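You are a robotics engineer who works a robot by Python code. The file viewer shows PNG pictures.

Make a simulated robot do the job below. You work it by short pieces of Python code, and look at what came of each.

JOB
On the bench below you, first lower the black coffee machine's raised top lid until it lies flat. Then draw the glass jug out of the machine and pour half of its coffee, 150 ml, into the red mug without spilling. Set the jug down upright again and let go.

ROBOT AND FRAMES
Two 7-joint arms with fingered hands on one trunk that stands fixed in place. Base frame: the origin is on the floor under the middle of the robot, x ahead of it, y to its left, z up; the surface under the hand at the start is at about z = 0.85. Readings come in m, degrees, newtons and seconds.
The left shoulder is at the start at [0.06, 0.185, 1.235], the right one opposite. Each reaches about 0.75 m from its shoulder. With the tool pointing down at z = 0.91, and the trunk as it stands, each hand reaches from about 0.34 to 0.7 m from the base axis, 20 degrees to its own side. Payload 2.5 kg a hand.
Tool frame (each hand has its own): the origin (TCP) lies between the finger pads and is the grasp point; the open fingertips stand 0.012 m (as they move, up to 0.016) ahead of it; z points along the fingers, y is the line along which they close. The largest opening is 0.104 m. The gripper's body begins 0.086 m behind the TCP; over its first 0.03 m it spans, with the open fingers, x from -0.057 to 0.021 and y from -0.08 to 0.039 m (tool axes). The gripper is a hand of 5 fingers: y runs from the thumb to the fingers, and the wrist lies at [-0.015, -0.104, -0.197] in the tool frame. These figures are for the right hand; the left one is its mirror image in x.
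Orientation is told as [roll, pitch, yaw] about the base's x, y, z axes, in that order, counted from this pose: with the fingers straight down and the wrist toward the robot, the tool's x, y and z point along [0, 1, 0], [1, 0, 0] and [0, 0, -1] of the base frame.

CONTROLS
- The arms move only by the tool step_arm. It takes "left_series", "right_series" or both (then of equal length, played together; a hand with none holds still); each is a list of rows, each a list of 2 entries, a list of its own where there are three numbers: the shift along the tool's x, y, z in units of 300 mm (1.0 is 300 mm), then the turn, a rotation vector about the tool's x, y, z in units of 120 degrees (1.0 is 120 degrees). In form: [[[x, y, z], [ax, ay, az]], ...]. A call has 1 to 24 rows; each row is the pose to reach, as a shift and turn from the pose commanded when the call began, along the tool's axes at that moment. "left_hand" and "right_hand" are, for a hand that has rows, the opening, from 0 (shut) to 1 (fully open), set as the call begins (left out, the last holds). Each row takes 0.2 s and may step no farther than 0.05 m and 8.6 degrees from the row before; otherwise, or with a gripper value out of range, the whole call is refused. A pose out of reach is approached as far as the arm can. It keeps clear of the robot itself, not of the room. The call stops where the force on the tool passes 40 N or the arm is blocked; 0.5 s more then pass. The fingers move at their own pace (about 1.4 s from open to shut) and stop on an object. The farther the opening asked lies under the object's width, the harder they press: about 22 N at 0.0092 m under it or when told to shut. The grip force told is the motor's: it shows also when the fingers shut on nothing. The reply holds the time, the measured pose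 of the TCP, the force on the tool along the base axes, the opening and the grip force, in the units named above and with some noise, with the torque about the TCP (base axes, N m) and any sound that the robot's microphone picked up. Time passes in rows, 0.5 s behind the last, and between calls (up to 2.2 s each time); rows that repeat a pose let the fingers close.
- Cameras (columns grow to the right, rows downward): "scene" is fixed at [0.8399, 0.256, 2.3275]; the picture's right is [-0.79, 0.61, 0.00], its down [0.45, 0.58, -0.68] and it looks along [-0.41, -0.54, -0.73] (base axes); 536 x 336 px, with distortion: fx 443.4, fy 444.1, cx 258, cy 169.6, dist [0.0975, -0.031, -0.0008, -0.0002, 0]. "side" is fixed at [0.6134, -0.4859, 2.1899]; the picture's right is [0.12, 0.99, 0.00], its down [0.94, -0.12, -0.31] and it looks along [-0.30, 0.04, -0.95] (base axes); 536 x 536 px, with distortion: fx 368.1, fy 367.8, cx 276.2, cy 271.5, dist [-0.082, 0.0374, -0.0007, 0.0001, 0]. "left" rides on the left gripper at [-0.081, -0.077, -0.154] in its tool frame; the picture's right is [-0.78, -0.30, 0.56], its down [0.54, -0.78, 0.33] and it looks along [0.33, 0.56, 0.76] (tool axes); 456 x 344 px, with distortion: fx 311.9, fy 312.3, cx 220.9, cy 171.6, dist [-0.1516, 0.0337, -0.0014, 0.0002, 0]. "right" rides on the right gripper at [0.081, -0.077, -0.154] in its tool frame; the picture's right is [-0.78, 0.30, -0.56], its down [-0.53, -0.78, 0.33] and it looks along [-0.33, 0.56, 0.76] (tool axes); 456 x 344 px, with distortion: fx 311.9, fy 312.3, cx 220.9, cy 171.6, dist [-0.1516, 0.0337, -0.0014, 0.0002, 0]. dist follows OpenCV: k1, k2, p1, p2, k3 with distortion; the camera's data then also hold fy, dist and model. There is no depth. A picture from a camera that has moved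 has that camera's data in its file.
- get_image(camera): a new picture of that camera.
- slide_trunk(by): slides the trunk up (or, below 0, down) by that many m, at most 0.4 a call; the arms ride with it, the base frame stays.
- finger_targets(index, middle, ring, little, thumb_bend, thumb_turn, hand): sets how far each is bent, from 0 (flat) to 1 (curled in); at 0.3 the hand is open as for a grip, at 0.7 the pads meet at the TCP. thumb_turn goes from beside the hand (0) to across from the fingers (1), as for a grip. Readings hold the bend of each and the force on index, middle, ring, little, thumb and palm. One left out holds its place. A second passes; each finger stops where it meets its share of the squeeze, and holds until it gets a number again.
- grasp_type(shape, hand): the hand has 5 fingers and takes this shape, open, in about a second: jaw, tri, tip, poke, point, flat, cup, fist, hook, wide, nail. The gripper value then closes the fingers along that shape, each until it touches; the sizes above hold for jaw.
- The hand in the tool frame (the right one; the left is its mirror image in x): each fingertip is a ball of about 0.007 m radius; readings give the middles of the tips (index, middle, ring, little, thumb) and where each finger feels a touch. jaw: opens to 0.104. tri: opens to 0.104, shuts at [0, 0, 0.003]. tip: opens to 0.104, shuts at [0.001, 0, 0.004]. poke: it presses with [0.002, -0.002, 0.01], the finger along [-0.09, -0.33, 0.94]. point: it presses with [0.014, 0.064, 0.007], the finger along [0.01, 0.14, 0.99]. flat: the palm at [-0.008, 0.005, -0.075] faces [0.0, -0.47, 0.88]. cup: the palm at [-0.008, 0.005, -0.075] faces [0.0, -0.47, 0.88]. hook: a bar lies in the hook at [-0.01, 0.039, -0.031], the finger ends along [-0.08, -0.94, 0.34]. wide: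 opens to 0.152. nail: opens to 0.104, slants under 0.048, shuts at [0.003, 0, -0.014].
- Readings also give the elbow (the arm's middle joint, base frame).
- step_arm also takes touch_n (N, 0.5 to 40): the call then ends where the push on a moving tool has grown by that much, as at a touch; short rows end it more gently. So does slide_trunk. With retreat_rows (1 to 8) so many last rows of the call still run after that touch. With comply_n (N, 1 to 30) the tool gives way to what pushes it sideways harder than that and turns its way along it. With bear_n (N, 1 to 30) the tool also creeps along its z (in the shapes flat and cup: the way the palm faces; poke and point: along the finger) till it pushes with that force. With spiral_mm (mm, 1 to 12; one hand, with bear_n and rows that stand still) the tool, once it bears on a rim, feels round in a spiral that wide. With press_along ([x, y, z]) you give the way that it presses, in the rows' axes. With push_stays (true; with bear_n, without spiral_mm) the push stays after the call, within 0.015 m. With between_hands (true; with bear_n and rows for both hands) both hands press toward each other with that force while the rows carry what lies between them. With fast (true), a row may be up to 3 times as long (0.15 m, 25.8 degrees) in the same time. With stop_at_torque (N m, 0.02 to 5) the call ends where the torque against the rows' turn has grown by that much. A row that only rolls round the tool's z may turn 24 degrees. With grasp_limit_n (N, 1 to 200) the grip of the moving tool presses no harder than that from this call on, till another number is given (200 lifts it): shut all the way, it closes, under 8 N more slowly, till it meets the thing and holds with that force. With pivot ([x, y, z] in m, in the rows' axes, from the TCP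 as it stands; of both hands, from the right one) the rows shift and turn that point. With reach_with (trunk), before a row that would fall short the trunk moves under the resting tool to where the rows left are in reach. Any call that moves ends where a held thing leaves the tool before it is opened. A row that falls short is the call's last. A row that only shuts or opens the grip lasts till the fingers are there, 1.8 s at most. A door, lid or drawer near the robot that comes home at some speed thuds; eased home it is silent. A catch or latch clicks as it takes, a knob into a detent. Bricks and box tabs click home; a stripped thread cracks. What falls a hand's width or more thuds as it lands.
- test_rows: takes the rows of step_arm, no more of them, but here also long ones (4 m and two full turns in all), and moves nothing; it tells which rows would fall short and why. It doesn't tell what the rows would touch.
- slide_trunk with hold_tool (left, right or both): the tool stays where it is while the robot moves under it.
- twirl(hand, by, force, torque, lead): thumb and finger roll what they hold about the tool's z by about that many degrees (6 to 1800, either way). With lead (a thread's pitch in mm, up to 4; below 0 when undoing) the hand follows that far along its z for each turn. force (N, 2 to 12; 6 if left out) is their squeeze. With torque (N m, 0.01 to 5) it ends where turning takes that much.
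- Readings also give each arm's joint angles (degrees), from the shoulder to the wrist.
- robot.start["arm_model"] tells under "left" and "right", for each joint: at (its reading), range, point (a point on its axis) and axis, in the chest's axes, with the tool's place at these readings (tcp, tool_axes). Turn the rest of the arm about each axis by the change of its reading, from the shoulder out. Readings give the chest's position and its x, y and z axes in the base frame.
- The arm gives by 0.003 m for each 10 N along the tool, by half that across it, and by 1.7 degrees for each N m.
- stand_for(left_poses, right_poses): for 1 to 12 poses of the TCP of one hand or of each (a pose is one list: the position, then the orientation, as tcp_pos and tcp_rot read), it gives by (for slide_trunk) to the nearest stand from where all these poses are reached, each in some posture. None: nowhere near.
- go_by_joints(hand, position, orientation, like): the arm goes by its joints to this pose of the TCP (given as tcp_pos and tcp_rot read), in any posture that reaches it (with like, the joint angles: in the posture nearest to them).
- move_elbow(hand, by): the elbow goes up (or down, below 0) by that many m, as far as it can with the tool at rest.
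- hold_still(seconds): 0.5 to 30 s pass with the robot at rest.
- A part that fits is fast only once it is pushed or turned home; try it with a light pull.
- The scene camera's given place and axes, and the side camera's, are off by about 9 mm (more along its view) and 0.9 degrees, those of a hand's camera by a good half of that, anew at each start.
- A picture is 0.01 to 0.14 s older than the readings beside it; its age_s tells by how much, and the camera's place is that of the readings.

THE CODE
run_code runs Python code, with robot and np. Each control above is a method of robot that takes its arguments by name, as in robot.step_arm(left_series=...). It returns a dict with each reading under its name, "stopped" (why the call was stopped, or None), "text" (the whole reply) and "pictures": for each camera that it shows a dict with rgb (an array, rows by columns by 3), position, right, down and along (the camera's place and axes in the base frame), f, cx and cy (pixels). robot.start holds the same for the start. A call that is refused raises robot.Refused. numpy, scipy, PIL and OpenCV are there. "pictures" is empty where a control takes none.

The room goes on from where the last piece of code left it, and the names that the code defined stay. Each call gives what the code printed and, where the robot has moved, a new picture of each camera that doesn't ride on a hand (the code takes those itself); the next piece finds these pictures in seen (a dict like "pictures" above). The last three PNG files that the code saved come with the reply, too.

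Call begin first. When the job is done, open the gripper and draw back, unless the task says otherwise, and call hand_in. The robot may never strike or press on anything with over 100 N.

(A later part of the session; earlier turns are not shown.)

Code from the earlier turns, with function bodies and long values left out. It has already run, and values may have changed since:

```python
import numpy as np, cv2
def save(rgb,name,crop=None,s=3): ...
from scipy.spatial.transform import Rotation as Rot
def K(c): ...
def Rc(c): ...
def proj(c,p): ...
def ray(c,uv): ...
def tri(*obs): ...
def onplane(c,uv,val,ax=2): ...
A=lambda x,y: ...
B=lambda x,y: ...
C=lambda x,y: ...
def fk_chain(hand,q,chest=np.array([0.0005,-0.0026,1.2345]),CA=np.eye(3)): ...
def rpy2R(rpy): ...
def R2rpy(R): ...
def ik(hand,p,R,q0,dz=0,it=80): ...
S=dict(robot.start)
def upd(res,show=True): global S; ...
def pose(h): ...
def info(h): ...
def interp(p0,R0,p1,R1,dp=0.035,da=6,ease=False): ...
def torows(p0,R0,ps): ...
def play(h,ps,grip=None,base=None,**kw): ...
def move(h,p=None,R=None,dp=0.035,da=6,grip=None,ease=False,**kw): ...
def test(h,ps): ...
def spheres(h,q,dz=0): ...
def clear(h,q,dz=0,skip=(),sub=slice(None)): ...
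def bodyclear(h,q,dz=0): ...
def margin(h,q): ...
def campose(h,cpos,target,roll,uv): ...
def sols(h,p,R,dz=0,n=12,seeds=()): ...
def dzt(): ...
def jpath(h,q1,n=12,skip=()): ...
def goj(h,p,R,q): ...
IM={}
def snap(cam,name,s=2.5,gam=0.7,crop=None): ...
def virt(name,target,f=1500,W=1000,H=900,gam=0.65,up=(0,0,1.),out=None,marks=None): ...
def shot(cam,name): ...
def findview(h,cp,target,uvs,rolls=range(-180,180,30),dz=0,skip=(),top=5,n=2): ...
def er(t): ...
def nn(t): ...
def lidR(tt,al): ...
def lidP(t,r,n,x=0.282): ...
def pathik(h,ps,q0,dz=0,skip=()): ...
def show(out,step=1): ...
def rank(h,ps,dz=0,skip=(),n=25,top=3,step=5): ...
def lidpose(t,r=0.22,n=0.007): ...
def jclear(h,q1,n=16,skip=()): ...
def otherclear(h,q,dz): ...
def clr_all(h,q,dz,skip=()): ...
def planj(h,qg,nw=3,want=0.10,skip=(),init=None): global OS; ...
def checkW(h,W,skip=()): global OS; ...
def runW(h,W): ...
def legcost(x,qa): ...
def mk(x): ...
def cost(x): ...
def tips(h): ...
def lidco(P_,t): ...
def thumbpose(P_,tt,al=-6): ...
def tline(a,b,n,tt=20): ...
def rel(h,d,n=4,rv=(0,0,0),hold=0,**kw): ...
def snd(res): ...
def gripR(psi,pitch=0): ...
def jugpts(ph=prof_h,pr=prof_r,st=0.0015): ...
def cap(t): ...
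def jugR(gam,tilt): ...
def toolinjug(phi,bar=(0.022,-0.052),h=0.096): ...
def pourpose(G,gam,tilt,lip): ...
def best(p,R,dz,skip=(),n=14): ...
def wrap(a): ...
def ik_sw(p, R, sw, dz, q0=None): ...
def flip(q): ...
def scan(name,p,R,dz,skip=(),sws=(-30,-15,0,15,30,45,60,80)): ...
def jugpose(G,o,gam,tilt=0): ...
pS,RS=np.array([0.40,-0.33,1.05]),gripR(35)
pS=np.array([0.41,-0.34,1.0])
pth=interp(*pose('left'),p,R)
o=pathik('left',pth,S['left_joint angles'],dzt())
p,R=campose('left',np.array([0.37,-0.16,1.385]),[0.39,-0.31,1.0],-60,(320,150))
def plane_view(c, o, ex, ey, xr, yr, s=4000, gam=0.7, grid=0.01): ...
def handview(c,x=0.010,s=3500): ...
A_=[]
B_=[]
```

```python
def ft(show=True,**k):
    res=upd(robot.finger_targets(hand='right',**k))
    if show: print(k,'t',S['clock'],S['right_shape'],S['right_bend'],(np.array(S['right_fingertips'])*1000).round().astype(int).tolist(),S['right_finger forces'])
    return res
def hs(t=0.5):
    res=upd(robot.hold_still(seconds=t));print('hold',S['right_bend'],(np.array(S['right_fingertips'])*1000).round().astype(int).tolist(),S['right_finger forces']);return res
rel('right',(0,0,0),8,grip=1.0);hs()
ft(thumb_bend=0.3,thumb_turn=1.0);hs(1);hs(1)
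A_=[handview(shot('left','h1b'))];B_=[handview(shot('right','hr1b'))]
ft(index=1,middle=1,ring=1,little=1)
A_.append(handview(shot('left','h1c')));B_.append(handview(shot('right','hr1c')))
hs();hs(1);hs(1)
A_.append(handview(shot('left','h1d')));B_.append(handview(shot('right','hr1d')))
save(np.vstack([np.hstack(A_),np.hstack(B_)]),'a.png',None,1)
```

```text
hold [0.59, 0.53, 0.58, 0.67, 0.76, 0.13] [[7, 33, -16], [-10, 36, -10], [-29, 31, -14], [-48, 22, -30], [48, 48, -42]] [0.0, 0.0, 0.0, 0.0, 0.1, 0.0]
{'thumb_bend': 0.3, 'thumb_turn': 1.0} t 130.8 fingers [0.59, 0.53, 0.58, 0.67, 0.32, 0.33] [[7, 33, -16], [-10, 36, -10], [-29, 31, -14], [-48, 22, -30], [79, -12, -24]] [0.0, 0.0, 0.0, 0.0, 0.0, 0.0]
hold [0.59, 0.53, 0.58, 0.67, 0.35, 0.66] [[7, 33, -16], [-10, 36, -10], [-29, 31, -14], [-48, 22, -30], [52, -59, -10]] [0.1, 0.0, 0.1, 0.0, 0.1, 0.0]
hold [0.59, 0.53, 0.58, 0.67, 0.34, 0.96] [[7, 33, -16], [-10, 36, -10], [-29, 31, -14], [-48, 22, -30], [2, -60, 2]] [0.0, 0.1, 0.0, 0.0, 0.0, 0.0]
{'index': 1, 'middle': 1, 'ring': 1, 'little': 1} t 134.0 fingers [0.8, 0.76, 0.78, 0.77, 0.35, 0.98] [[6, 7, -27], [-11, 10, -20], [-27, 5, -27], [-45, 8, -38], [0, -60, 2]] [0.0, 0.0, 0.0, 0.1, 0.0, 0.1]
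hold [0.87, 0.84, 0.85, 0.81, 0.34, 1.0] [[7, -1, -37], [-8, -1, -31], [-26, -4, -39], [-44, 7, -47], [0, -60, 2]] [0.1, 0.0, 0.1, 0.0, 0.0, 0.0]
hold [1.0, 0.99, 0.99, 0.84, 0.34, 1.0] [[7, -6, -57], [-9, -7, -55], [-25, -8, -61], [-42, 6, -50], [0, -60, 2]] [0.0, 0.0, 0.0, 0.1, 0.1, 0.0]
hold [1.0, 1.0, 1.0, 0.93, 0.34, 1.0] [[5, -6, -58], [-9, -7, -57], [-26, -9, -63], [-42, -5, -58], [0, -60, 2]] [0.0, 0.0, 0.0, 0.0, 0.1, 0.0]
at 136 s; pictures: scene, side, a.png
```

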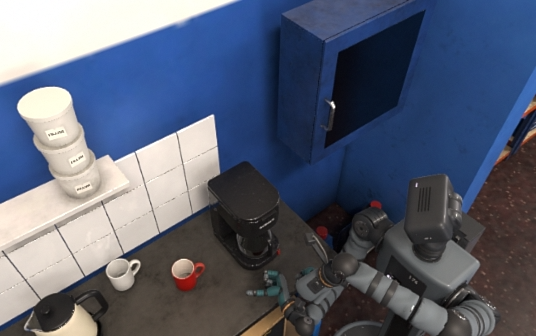

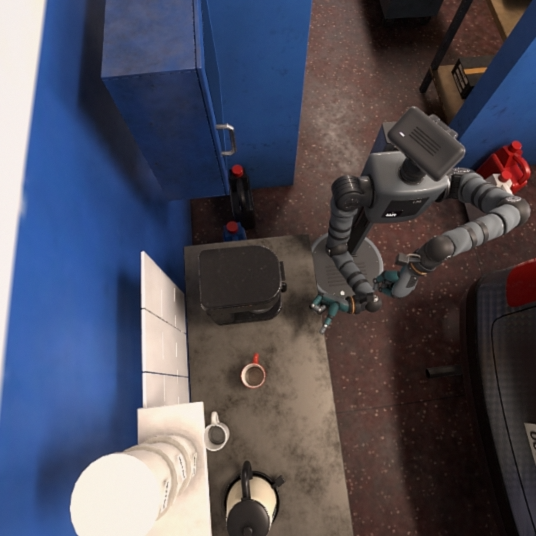

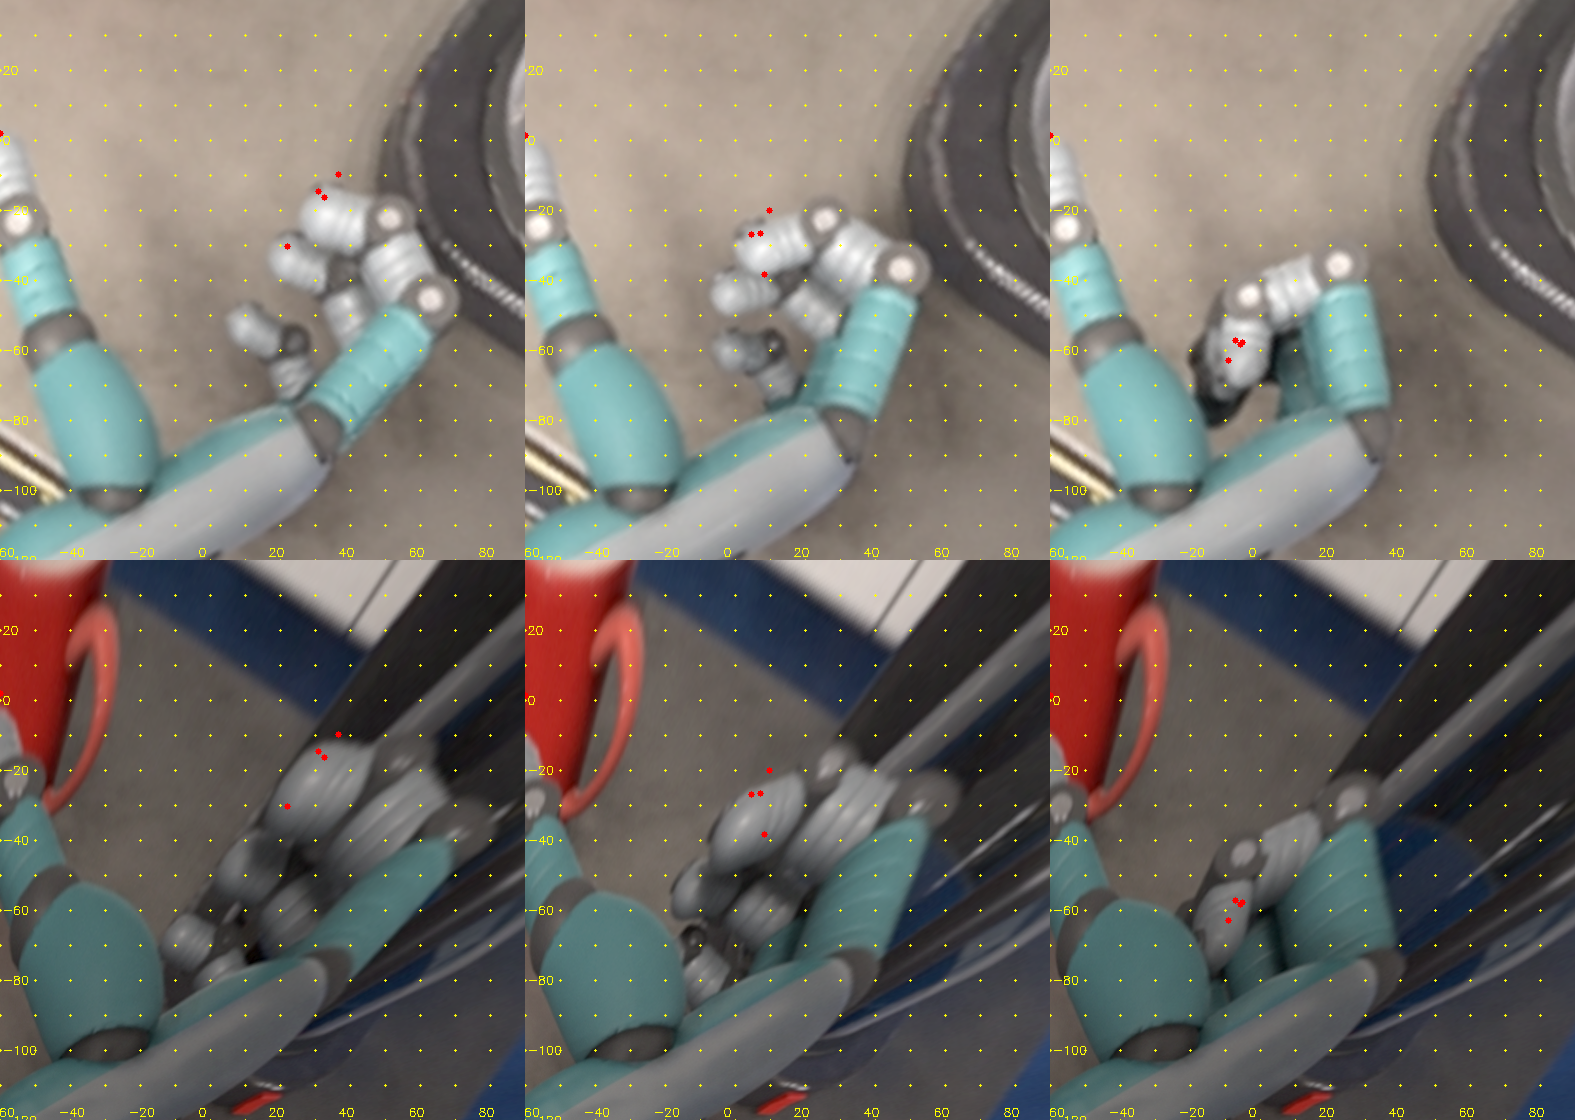

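```python
import matplotlib;matplotlib.use('Agg');import matplotlib.pyplot as plt
MCP=np.array([[7,33,-77],[-10,35.8,-77],[-28,29.8,-78.5],[-45,20.5,-77]],float);SF=[1,1.12,1.04,0.79]
def fingers(g):
    a=np.radians(np.array([98,203,267])+(np.array([49,118,177])-np.array([98,203,267]))*g);L=np.array([47.5,26,18.5])
    J=np.vstack([[0,0],np.cumsum(L[:,None]*np.c_[np.cos(a),np.sin(a)],0)]);out=[]
    for m,s in zip(MCP,SF):
        P_=m+np.c_[np.zeros(4),J*s]
        sp=[]
        for k,(r0,r1) in enumerate([(9.5,8.8),(8,7.8),(7.5,7.2)]):
            for t in np.linspace(0,1,7): sp.append(np.r_[P_[k]+(P_[k+1]-P_[k])*t,r0+(r1-r0)*t])
        out.append(np.array(sp))
    return out
def seg(a,b,r,n=7): return np.array([np.r_[np.array(a)+(np.array(b)-np.array(a))*t,r] for t in np.linspace(0,1,n)])
THUMB=np.vstack([seg([10,-30,-94],[35,1,-76],12),seg([35,1,-76],[45,30,-58.5],9.5),seg([45,30,-58.5],[49,49,-42],8)])
pn=np.array([0,-0.47,0.88]);pd_=np.array([0,0.88,0.47])
PALM=np.vstack([seg(np.array([x,5,-75])-pn*10-pd_*60,np.array([x,5,-75])-pn*10+pd_*(15 if x>-35 else 3),10,14) for x in(8,-2,-12,-22,-32,-42,-48)])
# jug in bar frame (mm): u toward the jug, v lateral, w = height - 0.886
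th=np.radians(np.linspace(0,90,7))
BAR=np.vstack([np.c_[np.zeros(16),np.zeros(16),np.linspace(42,104,16)],np.c_[20-20*np.cos(th),0*th,104+20*np.sin(th)],np.c_[np.linspace(20,50,7),np.zeros(7),np.full(7,124)],[[2,0,38],[6,0,36],[12,0,37]]])
oh=np.array([0,8,54,116,118,134,140]);orr=np.array([58,63,67,51,52,52,51])
def handR(phi,tau):
    # tool axes in the bar frame (u,v,w); tau>0: tool z points upward
    f=np.radians(phi);z=np.array([np.cos(f),np.sin(f),0]);x=np.array([0,0,1.]);R=np.array([x,np.cross(z,x),z]).T
    return Rot.from_rotvec(np.array([0,-1.,0])*np.radians(tau)).as_matrix()@R
def clearances(phi,tau,g,hi,yb,zb,detail=False):
    # the bar's axis passes through tool point (-10,yb,zb), which lies at height hi
    R=handR(phi,tau);F=fingers(g);out=[]
    for sp in F+[THUMB,PALM]:
        Q=(sp[:,:3]-[-10,yb,zb])@R.T+[0,0,hi]
        db=(np.linalg.norm(Q[:,None]-BAR[None],axis=2).min(1)-8.6-sp[:,3]).min()
        dj=((np.hypot(Q[:,0]-99,Q[:,1])-np.interp(Q[:,2],oh,orr))*0.97-sp[:,3]).min()
        out.append((db,dj))
    return np.array(out).round(1) if detail else np.min(out)
print([f[-1,:3].round() for f in fingers(1)],[f[-1,:3].round() for f in fingers(.5)],[f[-1,:3].round() for f in fingers(0)])
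ys=np.arange(-20,50,2.);zs=np.arange(-70,-15,2.)
fig,ax=plt.subplots(3,4,figsize=(17,10))
for i,(g,tau) in enumerate([(1,0),(1,14),(0.75,14)]):
    for j,phi in enumerate((0,15,30,45)):
        Cm=np.array([[clearances(phi,tau,g,83,y,z) for y in ys] for z in zs])
        a=ax[i,j];cs=a.contourf(ys,zs,Cm,levels=[-4,-2,0,1,2,3,4,6,10],cmap='RdYlGn');a.contour(ys,zs,Cm,[0],colors='k');a.set_title(f'g{g} tau{tau} phi{phi}');a.set_aspect('equal');a.grid()
fig.colorbar(cs);plt.tight_layout();plt.savefig('a.png',dpi=85);plt.close()
```

```text
Traceback (most recent call last):
  File "code55", line 1, in <module>
    import matplotlib;matplotlib.use('Agg');import matplotlib.pyplot as plt
    ^^^^^^^^^^^^^^^^^
ModuleNotFoundError: No module named 'matplotlib'
at 136 s; pictures: none, as the robot has not moved
```

```python
MCP=np.array([[7,33,-77],[-10,35.8,-77],[-28,29.8,-78.5],[-45,20.5,-77]],float);SF=[1,1.12,1.04,0.79]
from functools import lru_cache
@lru_cache(None)
def fingers(g):
    a=np.radians(np.array([98,203,267])+(np.array([49,118,177])-np.array([98,203,267]))*g);L=np.array([47.5,26,18.5])
    J=np.vstack([[0,0],np.cumsum(L[:,None]*np.c_[np.cos(a),np.sin(a)],0)]);out=[]
    for m,s in zip(MCP,SF):
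        P_=m+np.c_[np.zeros(4),J*s]
        sp=[]
        for k,(r0,r1) in enumerate([(9.5,8.8),(8,7.8),(7.5,7.2)]):
            for t in np.linspace(0,1,7): sp.append(np.r_[P_[k]+(P_[k+1]-P_[k])*t,r0+(r1-r0)*t])
        out.append(np.array(sp))
    return out
def seg(a,b,r,n=7): return np.array([np.r_[np.array(a)+(np.array(b)-np.array(a))*t,r] for t in np.linspace(0,1,n)])
THUMB=np.vstack([seg([10,-30,-94],[35,1,-76],12),seg([35,1,-76],[45,30,-58.5],9.5),seg([45,30,-58.5],[49,49,-42],8)])
pn=np.array([0,-0.47,0.88]);pd_=np.array([0,0.88,0.47])
PALM=np.vstack([seg(np.array([x,5,-75])-pn*10-pd_*60,np.array([x,5,-75])-pn*10+pd_*(15 if x>-35 else 3),10,14) for x in(8,-2,-12,-22,-32,-42,-48)])
th=np.radians(np.linspace(0,90,7))
BAR=np.vstack([np.c_[np.zeros(16),np.zeros(16),np.linspace(42,104,16)],np.c_[20-20*np.cos(th),0*th,104+20*np.sin(th)],np.c_[np.linspace(20,50,7),np.zeros(7),np.full(7,124)],[[2,0,38],[6,0,36],[12,0,37]]])
oh=np.array([0,8,54,116,118,134,140]);orr=np.array([58,63,67,51,52,52,51])
@lru_cache(None)
def handR(phi,tau):
    f=np.radians(phi);z=np.array([np.cos(f),np.sin(f),0]);x=np.array([0,0,1.]);R=np.array([x,np.cross(z,x),z]).T
    return Rot.from_rotvec(np.array([0,-1.,0])*np.radians(tau)).as_matrix()@R
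def clearances(phi,tau,g,hi,yb,zb,detail=False):
    R=handR(phi,tau);F=fingers(g);out=[]
    for sp in F+[THUMB,PALM]:
        Q=(sp[:,:3]-[-10,yb,zb])@R.T+[0,0,hi]
        db=(np.linalg.norm(Q[:,None]-BAR[None],axis=2).min(1)-8.6-sp[:,3]).min()
        dj=((np.hypot(Q[:,0]-99,Q[:,1])-np.interp(Q[:,2],oh,orr))*0.97-sp[:,3]).min()
        out.append((db,dj))
    return np.array(out).round(1) if detail else np.min(out)
print([f[-1,:3].round() for f in fingers(1)],[f[-1,:3].round() for f in fingers(.5)],[f[-1,:3].round() for f in fingers(0)])
ys=np.arange(-20,50,2.);zs=np.arange(-70,-15,2.)
def cmap(phi,tau,g,hi):
    Cm=np.array([[clearances(phi,tau,g,hi,y,z) for y in ys] for z in zs[::-1]])
    pal=np.array([[60,0,0],[160,40,40],[255,140,60],[255,255,120],[150,230,90],[40,180,60],[30,120,200]],np.uint8)
    im=np.kron(pal[np.digitize(Cm,[-4,-2,0,2,4,6])],np.ones((10,10,1),np.uint8)).astype(np.uint8)
    for y in range(-20,50,10): cv2.line(im,(int((y+20)*5+5),0),(int((y+20)*5+5),280),(0,0,0),1);cv2.putText(im,str(y),(int((y+20)*5+7),275),0,.4,(255,255,255),1)
    for z in range(-70,-15,10): cv2.line(im,(0,int((-16-z)*5+5)),(350,int((-16-z)*5+5)),(0,0,0),1);cv2.putText(im,str(z),(0,int((-16-z)*5+3)),0,.4,(255,255,255),1)
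    cv2.putText(im,f'g{g} tau{tau} phi{phi} h{hi}',(60,14),0,.5,(255,255,255),1);return np.pad(im,((3,3),(3,3),(0,0)),constant_values=255)
save(np.vstack([np.hstack([cmap(phi,tau,g,80) for phi in(0,15,30,45)]) for g,tau in[(1,0),(1,14),(0.75,14)]]),'a.png',None,1)
```

```text
[array([  7.,  33., -17.]), array([-10.,  36., -10.]), array([-28.,  30., -16.]), array([-45.,  21., -30.])] [array([  7.,   8., -35.]), array([-10.,   8., -30.]), array([-28.,   4., -35.]), array([-45.,   1., -44.])] [array([  7.,   1., -59.]), array([-10.,   1., -56.]), array([-28.,  -3., -59.]), array([-45.,  -4., -62.])]
at 136 s; pictures: a.png
```

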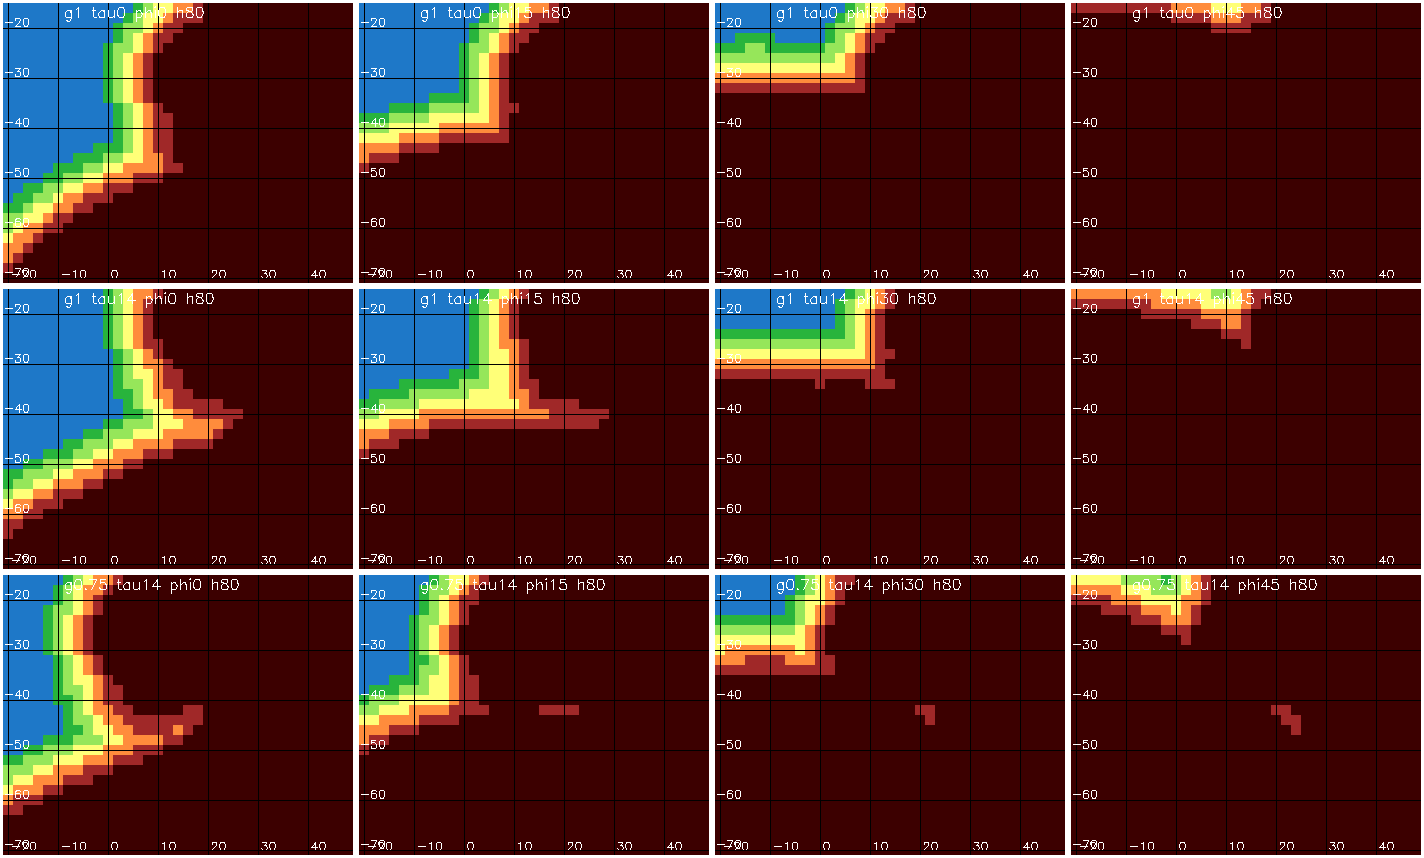

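```python
@lru_cache(None)
def handR3(phi,tau,rho):
    return Rot.from_rotvec(np.array([1.,0,0])*np.radians(rho)).as_matrix()@handR(phi,tau)
from scipy.spatial import cKDTree
BT=cKDTree(np.vstack([BAR[i]+(BAR[i+1]-BAR[i])*t for i in range(len(BAR)-4) for t in(0,.5)]+list(BAR[-4:])))
def cgrid(phi,tau,rho,g,hi,Y,Z,use=(0,1,2,3),detail=False):
    R=handR3(phi,tau,rho);F=fingers(g);parts=[F[i][5:] for i in use]+[THUMB,PALM[7::3]];out=[]
    T=np.stack([np.full(Y.shape,-10.),Y,Z],-1)
    for sp in parts:
        Q=(sp[:,:3]-T[...,None,:])@R.T+[0,0,hi]
        db=(BT.query(Q)[0]-8.6-sp[:,3]).min(-1)
        dj=((np.hypot(Q[...,0]-99,Q[...,1])-np.interp(Q[...,2],oh,orr))*0.97-sp[:,3]).min(-1)
        out+= [db,dj]
    return np.array(out) if detail else np.min(out,0)
Y,Z=np.meshgrid(np.arange(4,27,4.),np.arange(-50,-29,1.))
res_=[]
for phi in(-10,0,10,20):
    for tau in(5,12,19,26):
        for rho in(-12,0,12):
            for hi in(80,84,88):
                Cm=cgrid(phi,tau,rho,1,hi,Y,Z);res_.append((round(Cm.max(0).min(),1),phi,tau,rho,hi,Z[Cm.argmax(0),0]))
res_.sort(key=lambda a:-a[0])
for phi in(-10,0,10,20):
    for a in [a for a in res_ if a[1]==phi][:4]: print(a)
print('three fingers');res3=[]
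Y,Z=np.meshgrid(np.arange(12,35,4.),np.arange(-48,-25,1.))
for phi in(0,10,20,30):
    for tau in(0,8,16):
        for hi in(80,84,88):
            Cm=cgrid(phi,tau,0,1,hi,Y,Z,(0,1,2));res3.append((round(Cm.max(0).min(),1),phi,tau,hi,Z[Cm.argmax(0),0]))
res3.sort(key=lambda a:-a[0])
for phi in(0,10,20,30):
    for a in [a for a in res3 if a[1]==phi][:2]: print(a)
```

```text
(np.float64(2.4), -10, 12, -12, 84, array([-41., -41., -42., -42., -43., -43.]))
(np.float64(1.6), -10, 5, -12, 88, array([-44., -44., -45., -45., -46., -43.]))
(np.float64(1.6), -10, 19, -12, 80, array([-37., -38., -39., -41., -41., -42.]))
(np.float64(1.1), -10, 5, -12, 84, array([-43., -44., -44., -44., -45., -45.]))
(np.float64(1.2), 0, 12, -12, 84, array([-37., -38., -39., -40., -40., -42.]))
(np.float64(0.6), 0, 19, -12, 80, array([-35., -37., -38., -40., -40., -41.]))
(np.float64(0.5), 0, 5, 0, 88, array([-42., -43., -43., -44., -44., -44.]))
(np.float64(0.5), 0, 12, 0, 88, array([-39., -40., -41., -41., -41., -40.]))
(np.float64(0.2), 10, 19, 0, 84, array([-33., -35., -36., -37., -38., -40.]))
(np.float64(0.1), 10, 12, 0, 84, array([-35., -37., -39., -40., -41., -41.]))
(np.float64(-0.1), 10, 12, -12, 84, array([-33., -34., -36., -37., -40., -42.]))
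(np.float64(-0.2), 10, 5, -12, 88, array([-34., -36., -38., -40., -42., -43.]))
(np.float64(-1.1), 20, 12, 0, 84, array([-31., -34., -36., -38., -38., -38.]))
(np.float64(-1.2), 20, 19, 0, 84, array([-30., -31., -34., -35., -37., -38.]))
(np.float64(-1.3), 20, 12, 0, 88, array([-32., -34., -36., -38., -38., -38.]))
(np.float64(-1.4), 20, 12, -12, 84, array([-30., -31., -33., -37., -39., -40.]))
three fingers
(np.float64(4.4), 0, 0, 84, array([-35., -36., -37., -37., -37., -38.]))
(np.float64(4.0), 0, 0, 80, array([-35., -36., -36., -37., -37., -37.]))
(np.float64(4.0), 10, 0, 84, array([-32., -34., -35., -36., -37., -37.]))
(np.float64(3.2), 10, 0, 80, array([-32., -33., -35., -35., -36., -37.]))
(np.float64(2.3), 20, 0, 88, array([-30., -32., -34., -34., -35., -36.]))
(np.float64(2.0), 20, 0, 84, array([-30., -32., -33., -34., -35., -35.]))
(np.float64(0.6), 30, 0, 88, array([-26., -28., -30., -32., -33., -34.]))
(np.float64(-0.0), 30, 0, 84, array([-26., -27., -30., -31., -32., -34.]))
at 136 s; pictures: none, as the robot has not moved
```

```python
BARXY=np.array([0.290,-0.408]);ZB=0.886
def barpose(phi,tau,hi,yb,zb,gam=0,bar=None,rho=0):
    Rj=jugR(gam,0);R=Rj@handR3(phi,tau,rho);b=BARXY if bar is None else bar
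    return np.r_[b,ZB+hi/1000]-R@np.array([-10,yb,zb])/1000,R
for phi,tau in[(10,0),(10,12),(15,6)]:
    for dz in(-0.06,-0.10):
        scan(f'phi{phi} tau{tau}',*barpose(phi,tau,84,30,-37),dz,sws=(-10,0,8))
upd(robot.grasp_type(shape='hook',hand='right'));hs(2)
ft(little=0.35);hs(1)
for i in range(3):
    rel('right',(0,0,0),1,grip=0.8);print(S['clock'],S['right_shape'],S['right_bend'],(np.array(S['right_fingertips'])*1000).round().astype(int).tolist())
```

```text
phi10 tau0 dz -0.06 wrist [ 0.39 -0.23  0.96]
    -10 [ 15  -5  14  91  78 102 -15] m+ 12.9 m- 6.8 body -0.009 (0.074, 'bench')
    0 [ 14   2   7  91  85 109 -16] m+ 5.7 m- 5.7 body 0.012 (0.053, 'bench')
    8 [ 14   7   1  91  90 115 -16] m+ -0.1 m- -0.1 body 0.026 (0.037, 'bench')
phi10 tau0 dz -0.1 wrist [ 0.39 -0.23  0.96]
    -10 [ 18  -5  14  97  76 101 -23] m+ 14.2 m- 14.2 body -0.008 (0.062, 'bench')
    0 [ 16   2   7  97  82 108 -25] m+ 6.7 m- 6.7 body 0.013 (0.034, 'bench')
    8 [ 16   8   1  97  87 114 -25] m+ 0.6 m- 0.6 body 0.028 (0.011, 'bench')
phi10 tau12 dz -0.06 wrist [ 0.39 -0.23  0.93]
    -10 [ 15  -5  15  83  70 101  -3] m+ 13.6 m- -4.8 body -0.007 (0.041, 'bench')
    0 [ 13   2   8  83  76 108  -5] m+ 7.1 m- -2.7 body 0.012 (0.041, 'bench')
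    8 [ 13   7   2  83  82 113  -6] m+ 1.8 m- -1.6 body 0.026 (0.037, 'bench')
phi10 tau12 dz -0.1 wrist [ 0.39 -0.23  0.93]
    -10 [ 16  -5  15  91  68  99 -12] m+ 16.3 m- 3.6 body -0.008 (0.041, 'bench')
    0 [ 14   2   8  91  74 106 -14] m+ 9.4 m- 6.0 body 0.013 (0.032, 'bench')
    8 [ 14   7   2  91  79 111 -15] m+ 3.7 m- 3.7 body 0.027 (0.011, 'bench')
phi15 tau6 dz -0.06 wrist [ 0.38 -0.22  0.95]
    -10 [ 11  -6  13  92  75  97 -10] m+ 17.1 m- 1.9 body -0.013 (0.063, 'bench')
    0 [ 10   1   6  92  81 104 -11] m+ 10.6 m- 3.5 body 0.01 (0.052, 'bench')
    8 [ 10   7   0  92  86 110 -12] m+ 4.8 m- 4.1 body 0.024 (0.035, 'bench')
phi15 tau6 dz -0.1 wrist [ 0.38 -0.22  0.95]
    -10 [ 13  -6  13  99  73  95 -18] m+ 16.9 m- 10.3 body -0.013 (0.058, 'bench')
    0 [ 12   1   6  99  79 103 -20] m+ 12.1 m- 12.1 body 0.01 (0.035, 'bench')
    8 [ 11   7   1  99  84 109 -21] m+ 6.0 m- 6.0 body 0.026 (0.011, 'bench')
hold [0.59, 0.53, 0.58, 0.68, 0.76, 0.13] [[8, 33, -17], [-10, 36, -10], [-28, 31, -16], [-46, 21, -31], [49, 49, -42]] [0.0, 0.0, 0.0, 0.0, 0.0, 0.1]
{'little': 0.35} t 140.6 fingers [0.59, 0.53, 0.58, 0.72, 0.76, 0.13] [[8, 33, -17], [-10, 36, -10], [-28, 31, -16], [-44, 12, -23], [49, 49, -42]] [0.0, 0.0, 0.0, 0.1, 0.0, 0.0]
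hold [0.59, 0.53, 0.58, 0.63, 0.76, 0.13] [[8, 33, -17], [-10, 36, -10], [-28, 31, -16], [-44, 21, -18], [49, 49, -42]] [0.0, 0.0, 0.0, 0.0, 0.0, 0.1]
142.5 hook [0.72, 0.69, 0.71, 0.75, 0.79, 0.13] [[8, 22, -22], [-10, 25, -16], [-27, 20, -21], [-45, 11, -36], [48, 48, -42]]
142.8 hook [0.72, 0.69, 0.71, 0.74, 0.78, 0.13] [[8, 22, -22], [-10, 25, -16], [-27, 20, -21], [-46, 13, -36], [49, 48, -42]]
143.1 hook [0.72, 0.69, 0.71, 0.74, 0.77, 0.13] [[8, 22, -22], [-10, 25, -16], [-27, 20, -21], [-46, 13, -36], [49, 48, -42]]
at 143 s; pictures: scene, side
```

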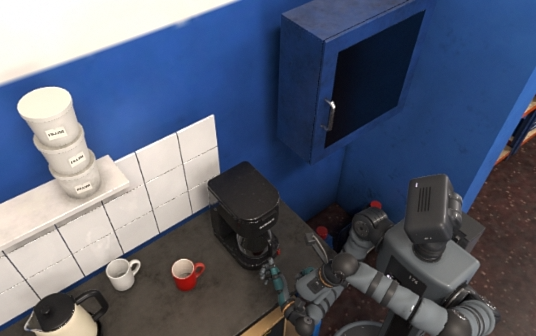

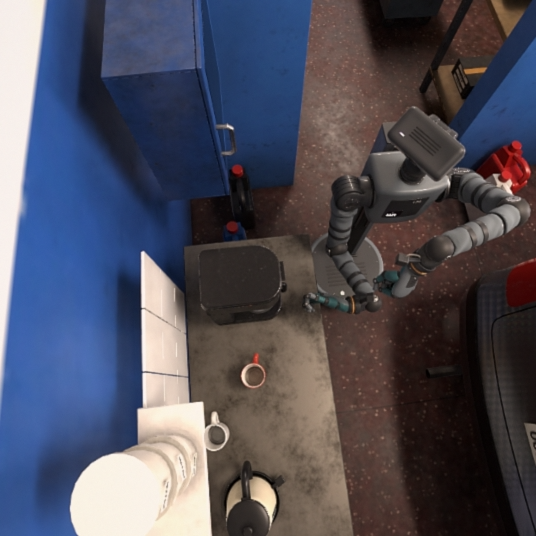

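```python
rel('right',(0,0,0),2,grip=1.0)
ft(little=0.28,thumb_bend=0.3,thumb_turn=1.0);hs(3)
upd(robot.slide_trunk(by=-0.03,hold_tool='both'));info('right');info('left')
PHI,TAU,HI=12,6,84
Y,Z=np.meshgrid(np.arange(0,41,4.),np.arange(-48,-20,1.));Cm=cgrid(PHI,TAU,0,1,HI,Y,Z,(0,1,2));print(Y[0],Z[Cm.argmax(0),0],Cm.max(0).round(1))
way=[barpose(PHI,TAU,HI,-5,35),barpose(PHI,TAU,HI,-5,-25),barpose(PHI,TAU,HI,10,-33),barpose(PHI,TAU,HI,32,-37)]
print(test('right',way))
OS=spheres('left',S['left_joint angles'],dzt())
o=pathik('right',interp(*pose('right'),*way[0])+way[1:],S['right_joint angles'],dzt(),('handle',))
for a in o: print(a[0].round(),round(a[1],4),a[3],np.round(clr_all('right',a[0],dzt()),3))
```

```text
{'little': 0.28, 'thumb_bend': 0.3, 'thumb_turn': 1.0} t 145.2 fingers [0.59, 0.53, 0.58, 0.68, 0.32, 0.33] [[9, 34, -16], [-10, 37, -11], [-27, 32, -16], [-44, 17, -23], [82, -15, -27]] [0.0, 0.1, 0.0, 0.0, 0.1, 0.1]
hold [0.59, 0.53, 0.58, 0.45, 0.33, 0.97] [[9, 34, -16], [-10, 37, -11], [-27, 32, -16], [-54, 40, -14], [0, -59, 2]] [0.0, 0.0, 0.0, 0.1, 0.0, 0.1]
right t 149.4 p [0.4126, -0.3404, 1.0005] rot [89.9, 0.1, -145.0] F [0.4, 0.1, 0.1] T [0.03, 0.01, -0.01] w 0.0795 gf 0.0 
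  q [16.6, 3.2, -17.1, 101.1, -91.1, -109.1, 152.6] elb [0.1535, -0.1921, 0.8956] chest [0.0035, -0.0007, 1.1455] ff [0.1, 0.0, 0.0, 0.0, 0.0, 0.0] bend [0.59, 0.53, 0.58, 0.37, 0.33, 0.97]
left t 149.4 p [0.3577, -0.1589, 1.1958] rot [-27.1, 27.6, -3.1] F [-0.2, -0.2, 0.1] T [0.02, 0.0, 0.0] w 0.0961 gf 0.0 
  q [136.6, 2.5, -98.2, 72.6, -46.8, 74.2, -97.8] elb [0.2436, 0.1771, 1.3388] chest [0.0035, -0.0007, 1.1455] ff [0.0, 0.0, 0.0, 0.0, 0.0, 0.0] bend [1.0, 1.0, 1.0, 1.0, 0.86, 0.84]
[ 0.  4.  8. 12. 16. 20. 24. 28. 32. 36. 40.] [-24. -27. -29. -31. -34. -36. -37. -38. -38. -38. -37.] [16.3 13.4 11.1  8.5  6.7  4.9  4.1  3.1  3.1  2.9  1.7]
every row is in reach
right fingertips at the last pose, as now bent (base frame): [[0.293, -0.427, 0.989], [0.291, -0.434, 0.971], [0.295, -0.43, 0.953], [0.277, -0.437, 0.928], [0.387, -0.426, 0.981]]
[  15.    4.  -16.  101.  -94. -112.  154.] 0.0 (0.035, 'mach3', 10) [0.025 0.012 0.049]
[  12.    4.  -15.  102.  -96. -115.  154.] 0.0 (0.032, 'mach3', 10) [0.004 0.015 0.063]
[   9.    2.  -12.  104. -100. -115.  155.] 0.0 (0.029, 'mach3', 10) [0.001 0.01  0.077]
[   6.    0.   -8.  105. -104. -115.  157.] 0.0 (0.026, 'mach3', 10) [0.02  0.005 0.092]
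[   3.   -1.   -4.  106. -107. -115.  159.] 0.0 (0.029, 'mach3', 10) [ 0.029 -0.001  0.108]
[   5.    5.    3.  104.  -99. -110.  160.] 0.0001 (-0.012, 'mach2', 9) [-0.012  0.02   0.122]
[   9.    5.    3.   99.  -98. -109.  161.] 0.0 (-0.012, 'mach2', 9) [-0.012  0.021  0.118]
[  13.    5.    3.   94.  -98. -109.  162.] 0.0 (-0.012, 'mach2', 9) [-0.012  0.021  0.112]
at 149 s; pictures: scene, side
```

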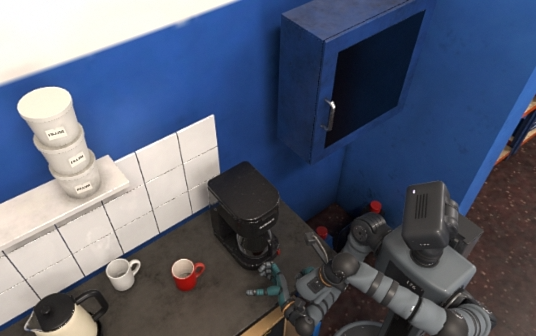

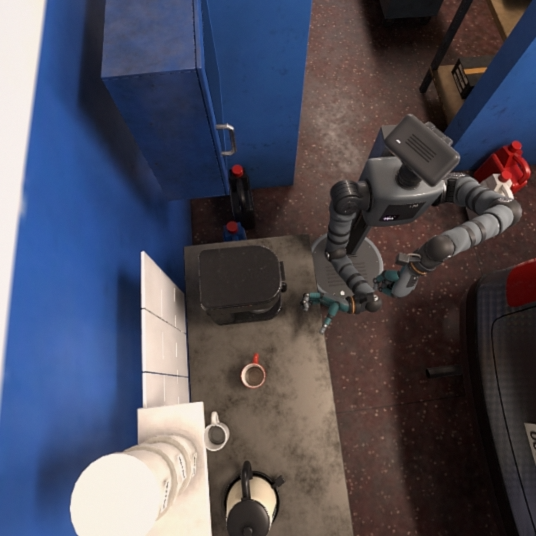

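```python
res=move('right',*barpose(20,TAU,HI,-5,30),dp=0.015,touch_n=4);info('right');print((np.array(S['right_fingertips'])*1000).round(),S['right_bend'])
shot('right','g1');virt('g1',[0.29,-0.43,0.97],800,gam=.55,marks=np.vstack([tips('right'),[[0.29,-0.408,z] for z in(0.92,0.95,0.98)]]))
snap('left','g1l',2)
```

```text
right t 155.7 p [0.2751, -0.3793, 0.9753] rot [95.7, -1.7, -160.3] F [-0.3, -0.3, 0.0] T [0.0, -0.04, -0.02] w 0.0795 gf 0.1 
  q [-3.8, 6.0, -9.9, 113.6, -100.5, -115.6, 158.4] elb [0.0615, -0.2121, 0.8735] chest [0.0034, -0.0006, 1.1454] ff [0.0, 0.0, 0.0, 0.0, 0.0, 0.0] bend [0.59, 0.53, 0.58, 0.35, 0.33, 0.97]
[[  9.  34. -16.]
 [-10.  37. -11.]
 [-27.  32. -16.]
 [-46.  53. -17.]
 [  0. -59.   2.]] [0.59, 0.53, 0.58, 0.35, 0.33, 0.97]
at 156 s; pictures: scene, side, g1v.png, g1l.png
```

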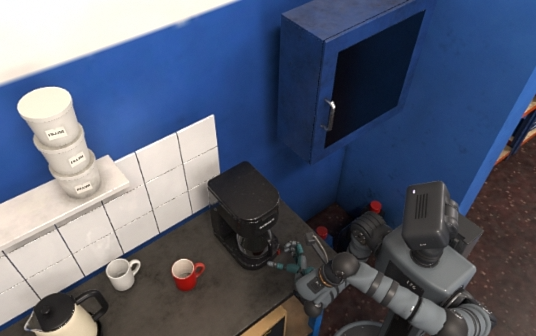

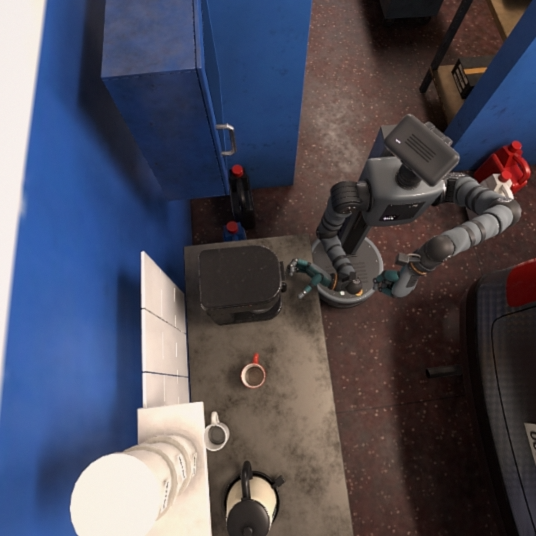

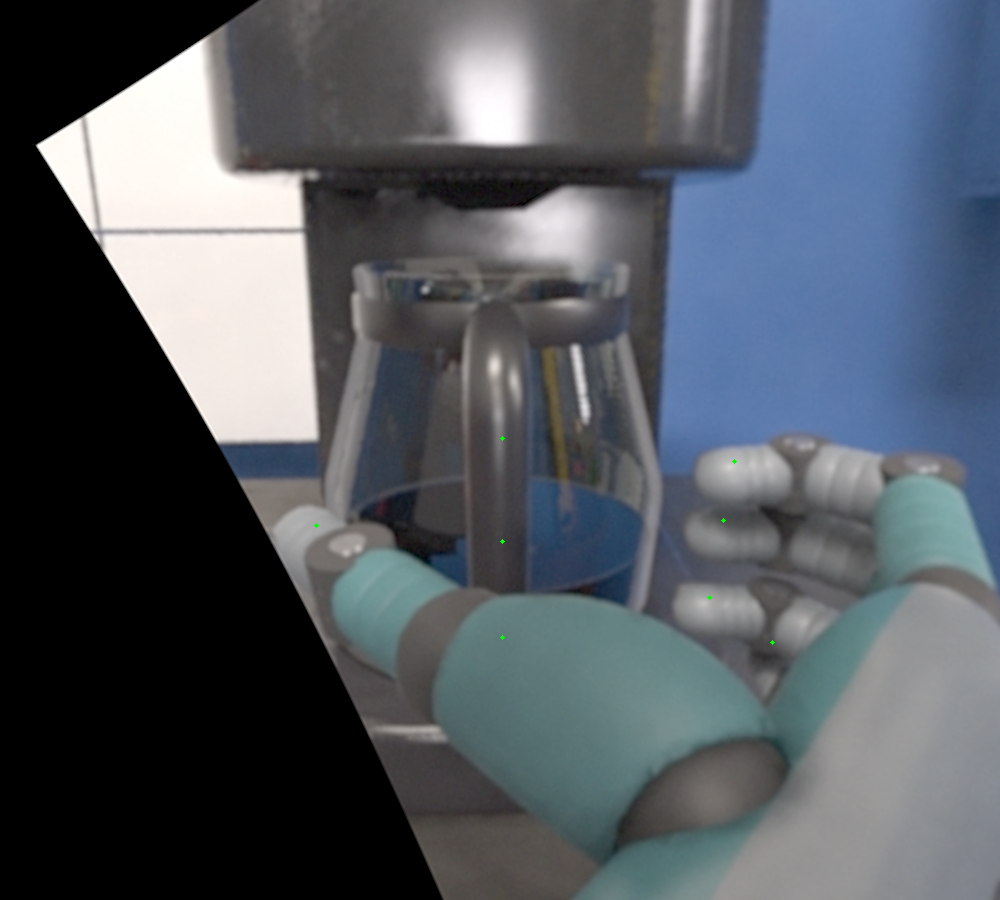

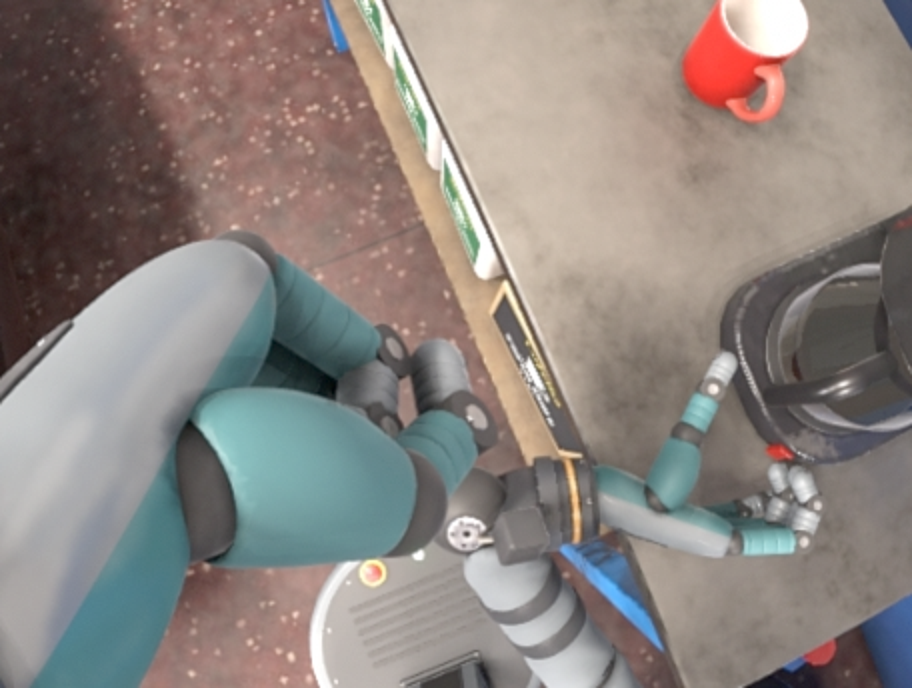

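```python
from scipy.optimize import least_squares
def corr(c,d,h):
    # d: rotation (deg, camera axes) and shift (mm, camera axes)
    c2=dict(c);M=Rc(c);M2=Rot.from_rotvec(np.radians(d[:3])).as_matrix()@M
    c2['right'],c2['down'],c2['along']=M2;c2['position']=np.array(c['position'])+M.T@np.array(d[3:])/1000;return c2
def raw(name,uv):
    o,d=ray(IM[name+'v'],uv);return proj(IM[name],o+d)[0]
TIPOBS=[('g1',tips('right')[i],raw('g1',u)) for i,u in[(0,(725,474)),(1,(710,535)),(2,(700,608)),(4,(305,535))]]
TIPOBS+=[('r6',np.array(P_),raw('r6',u)) for P_,u in[([0.29599702,-0.45783464,1.22116871],(416,147)),([0.27933001,-0.45599607,1.22242981],(516,150)),([0.26346359,-0.45075206,1.22523106],(618,138)),([0.29056635,-0.43703354,1.17540112],(522,455))]]
for n,P_,u in TIPOBS: print(n,(u-proj(IM[n],P_)[0]).round(1))
res=move('right',*barpose(32,TAU,HI,125,-25),dp=0.015,touch_n=4) if False else None
pv,Rv=np.array([0.40,-0.345,0.985]),gripR(22)
print(test('right',[(pose('right')[0]+[0.01,0.015,0],pose('right')[1]),(pv,Rv)]))
pv,Rv=np.array([0.42,-0.37,0.985]),gripR(25)
print(test('right',[(np.array([0.34,-0.355,0.98]),gripR(28)),(pv,Rv)]))
virt('hr1b',[0.29,-0.43,0.97],800,gam=.55,marks=[[0.29,-0.408,z] for z in(0.92,0.95,0.98)])
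```

```text
g1 [2.8 5.1]
g1 [2.6 6.9]
g1 [2.2 5. ]
g1 [1.4 6. ]
r6 [3.3 3.5]
r6 [2.9 4. ]
r6 [2.8 4.2]
r6 [4.  3.9]
every row is in reach
right fingertips at the last pose, as now bent (base frame): [[0.363, -0.343, 0.993], [0.362, -0.349, 0.975], [0.365, -0.343, 0.957], [0.344, -0.35, 0.938], [0.455, -0.325, 0.985]]
every row is in reach
right fingertips at the last pose, as now bent (base frame): [[0.383, -0.37, 0.993], [0.382, -0.376, 0.975], [0.385, -0.369, 0.957], [0.364, -0.378, 0.938], [0.474, -0.347, 0.985]]
at 156 s; pictures: scene, side, hr1bv.png
```

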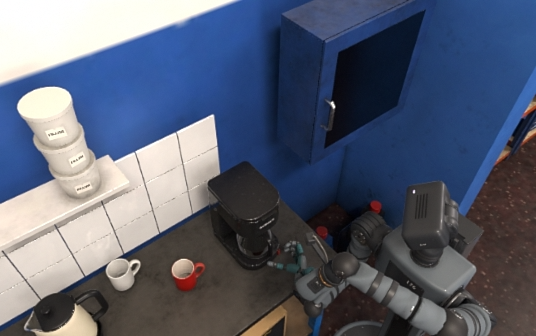

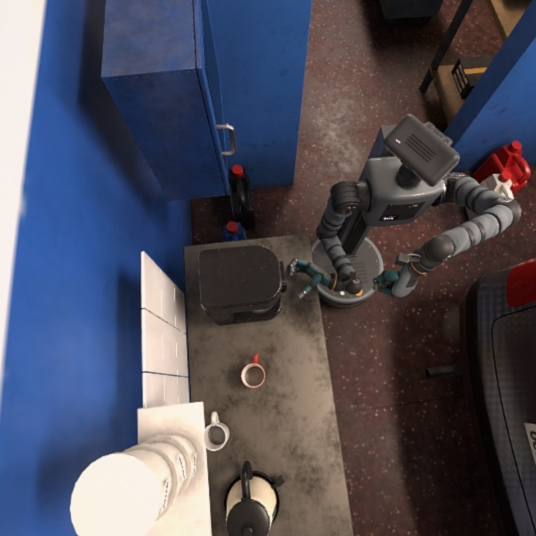

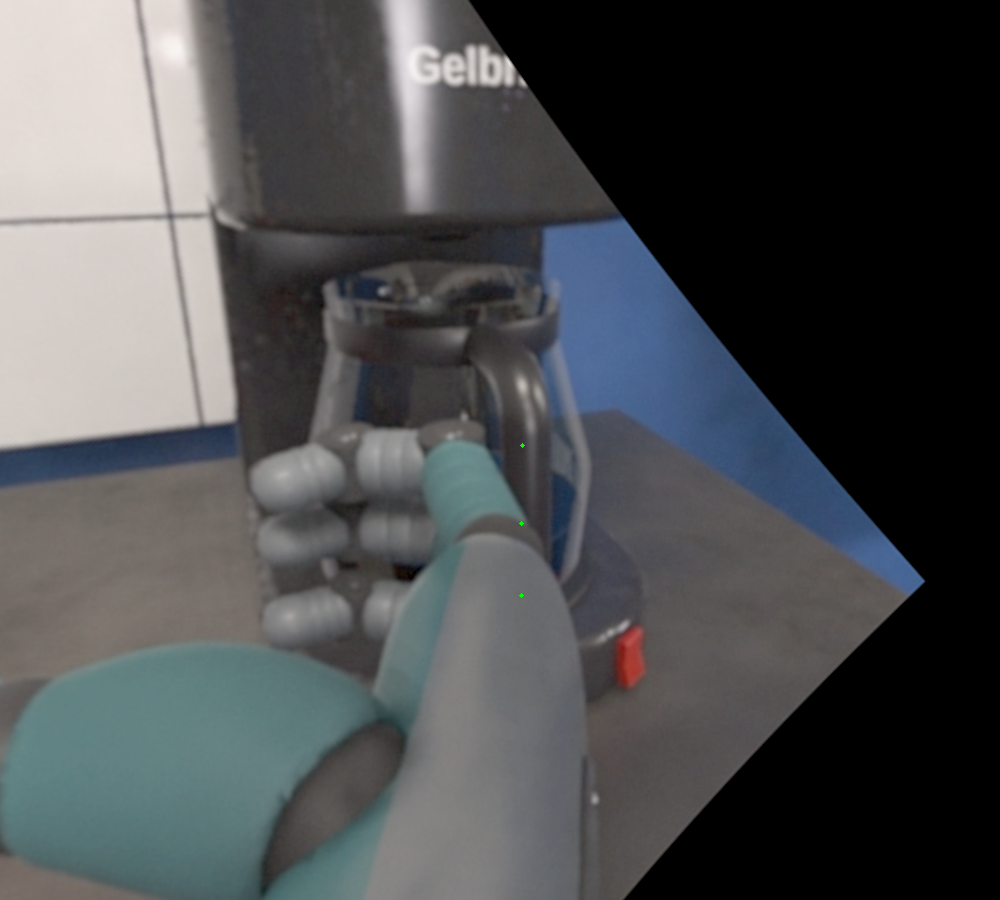

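```python
IM['sdm']=IM['sd0'];IM['scm']=IM['sc0'];IM['hrm']=IM['hr1b']
M0=[0.562,-0.553,0.93]
ims=[virt('sdm',M0,4500,520,520,up=(-1,0,0),out='tmp',gam=.9)['rgb'],virt('scm',M0,5500,520,520,out='tmp',gam=.9)['rgb'],virt('r0',M0,3000,520,520,out='tmp',gam=.9)['rgb']]
ims2=[virt('g1l',M0,2200,520,520,out='tmp',gam=.9)['rgb'],virt('hrm',M0,1500,520,520,out='tmp',gam=.9)['rgb'],virt('l8',M0,2500,520,520,out='tmp',gam=.9)['rgb']]
save(np.vstack([np.hstack(ims),np.hstack(ims2)]),'a.png',None,1)
```

```text
at 156 s; pictures: tmp.png, a.png
```

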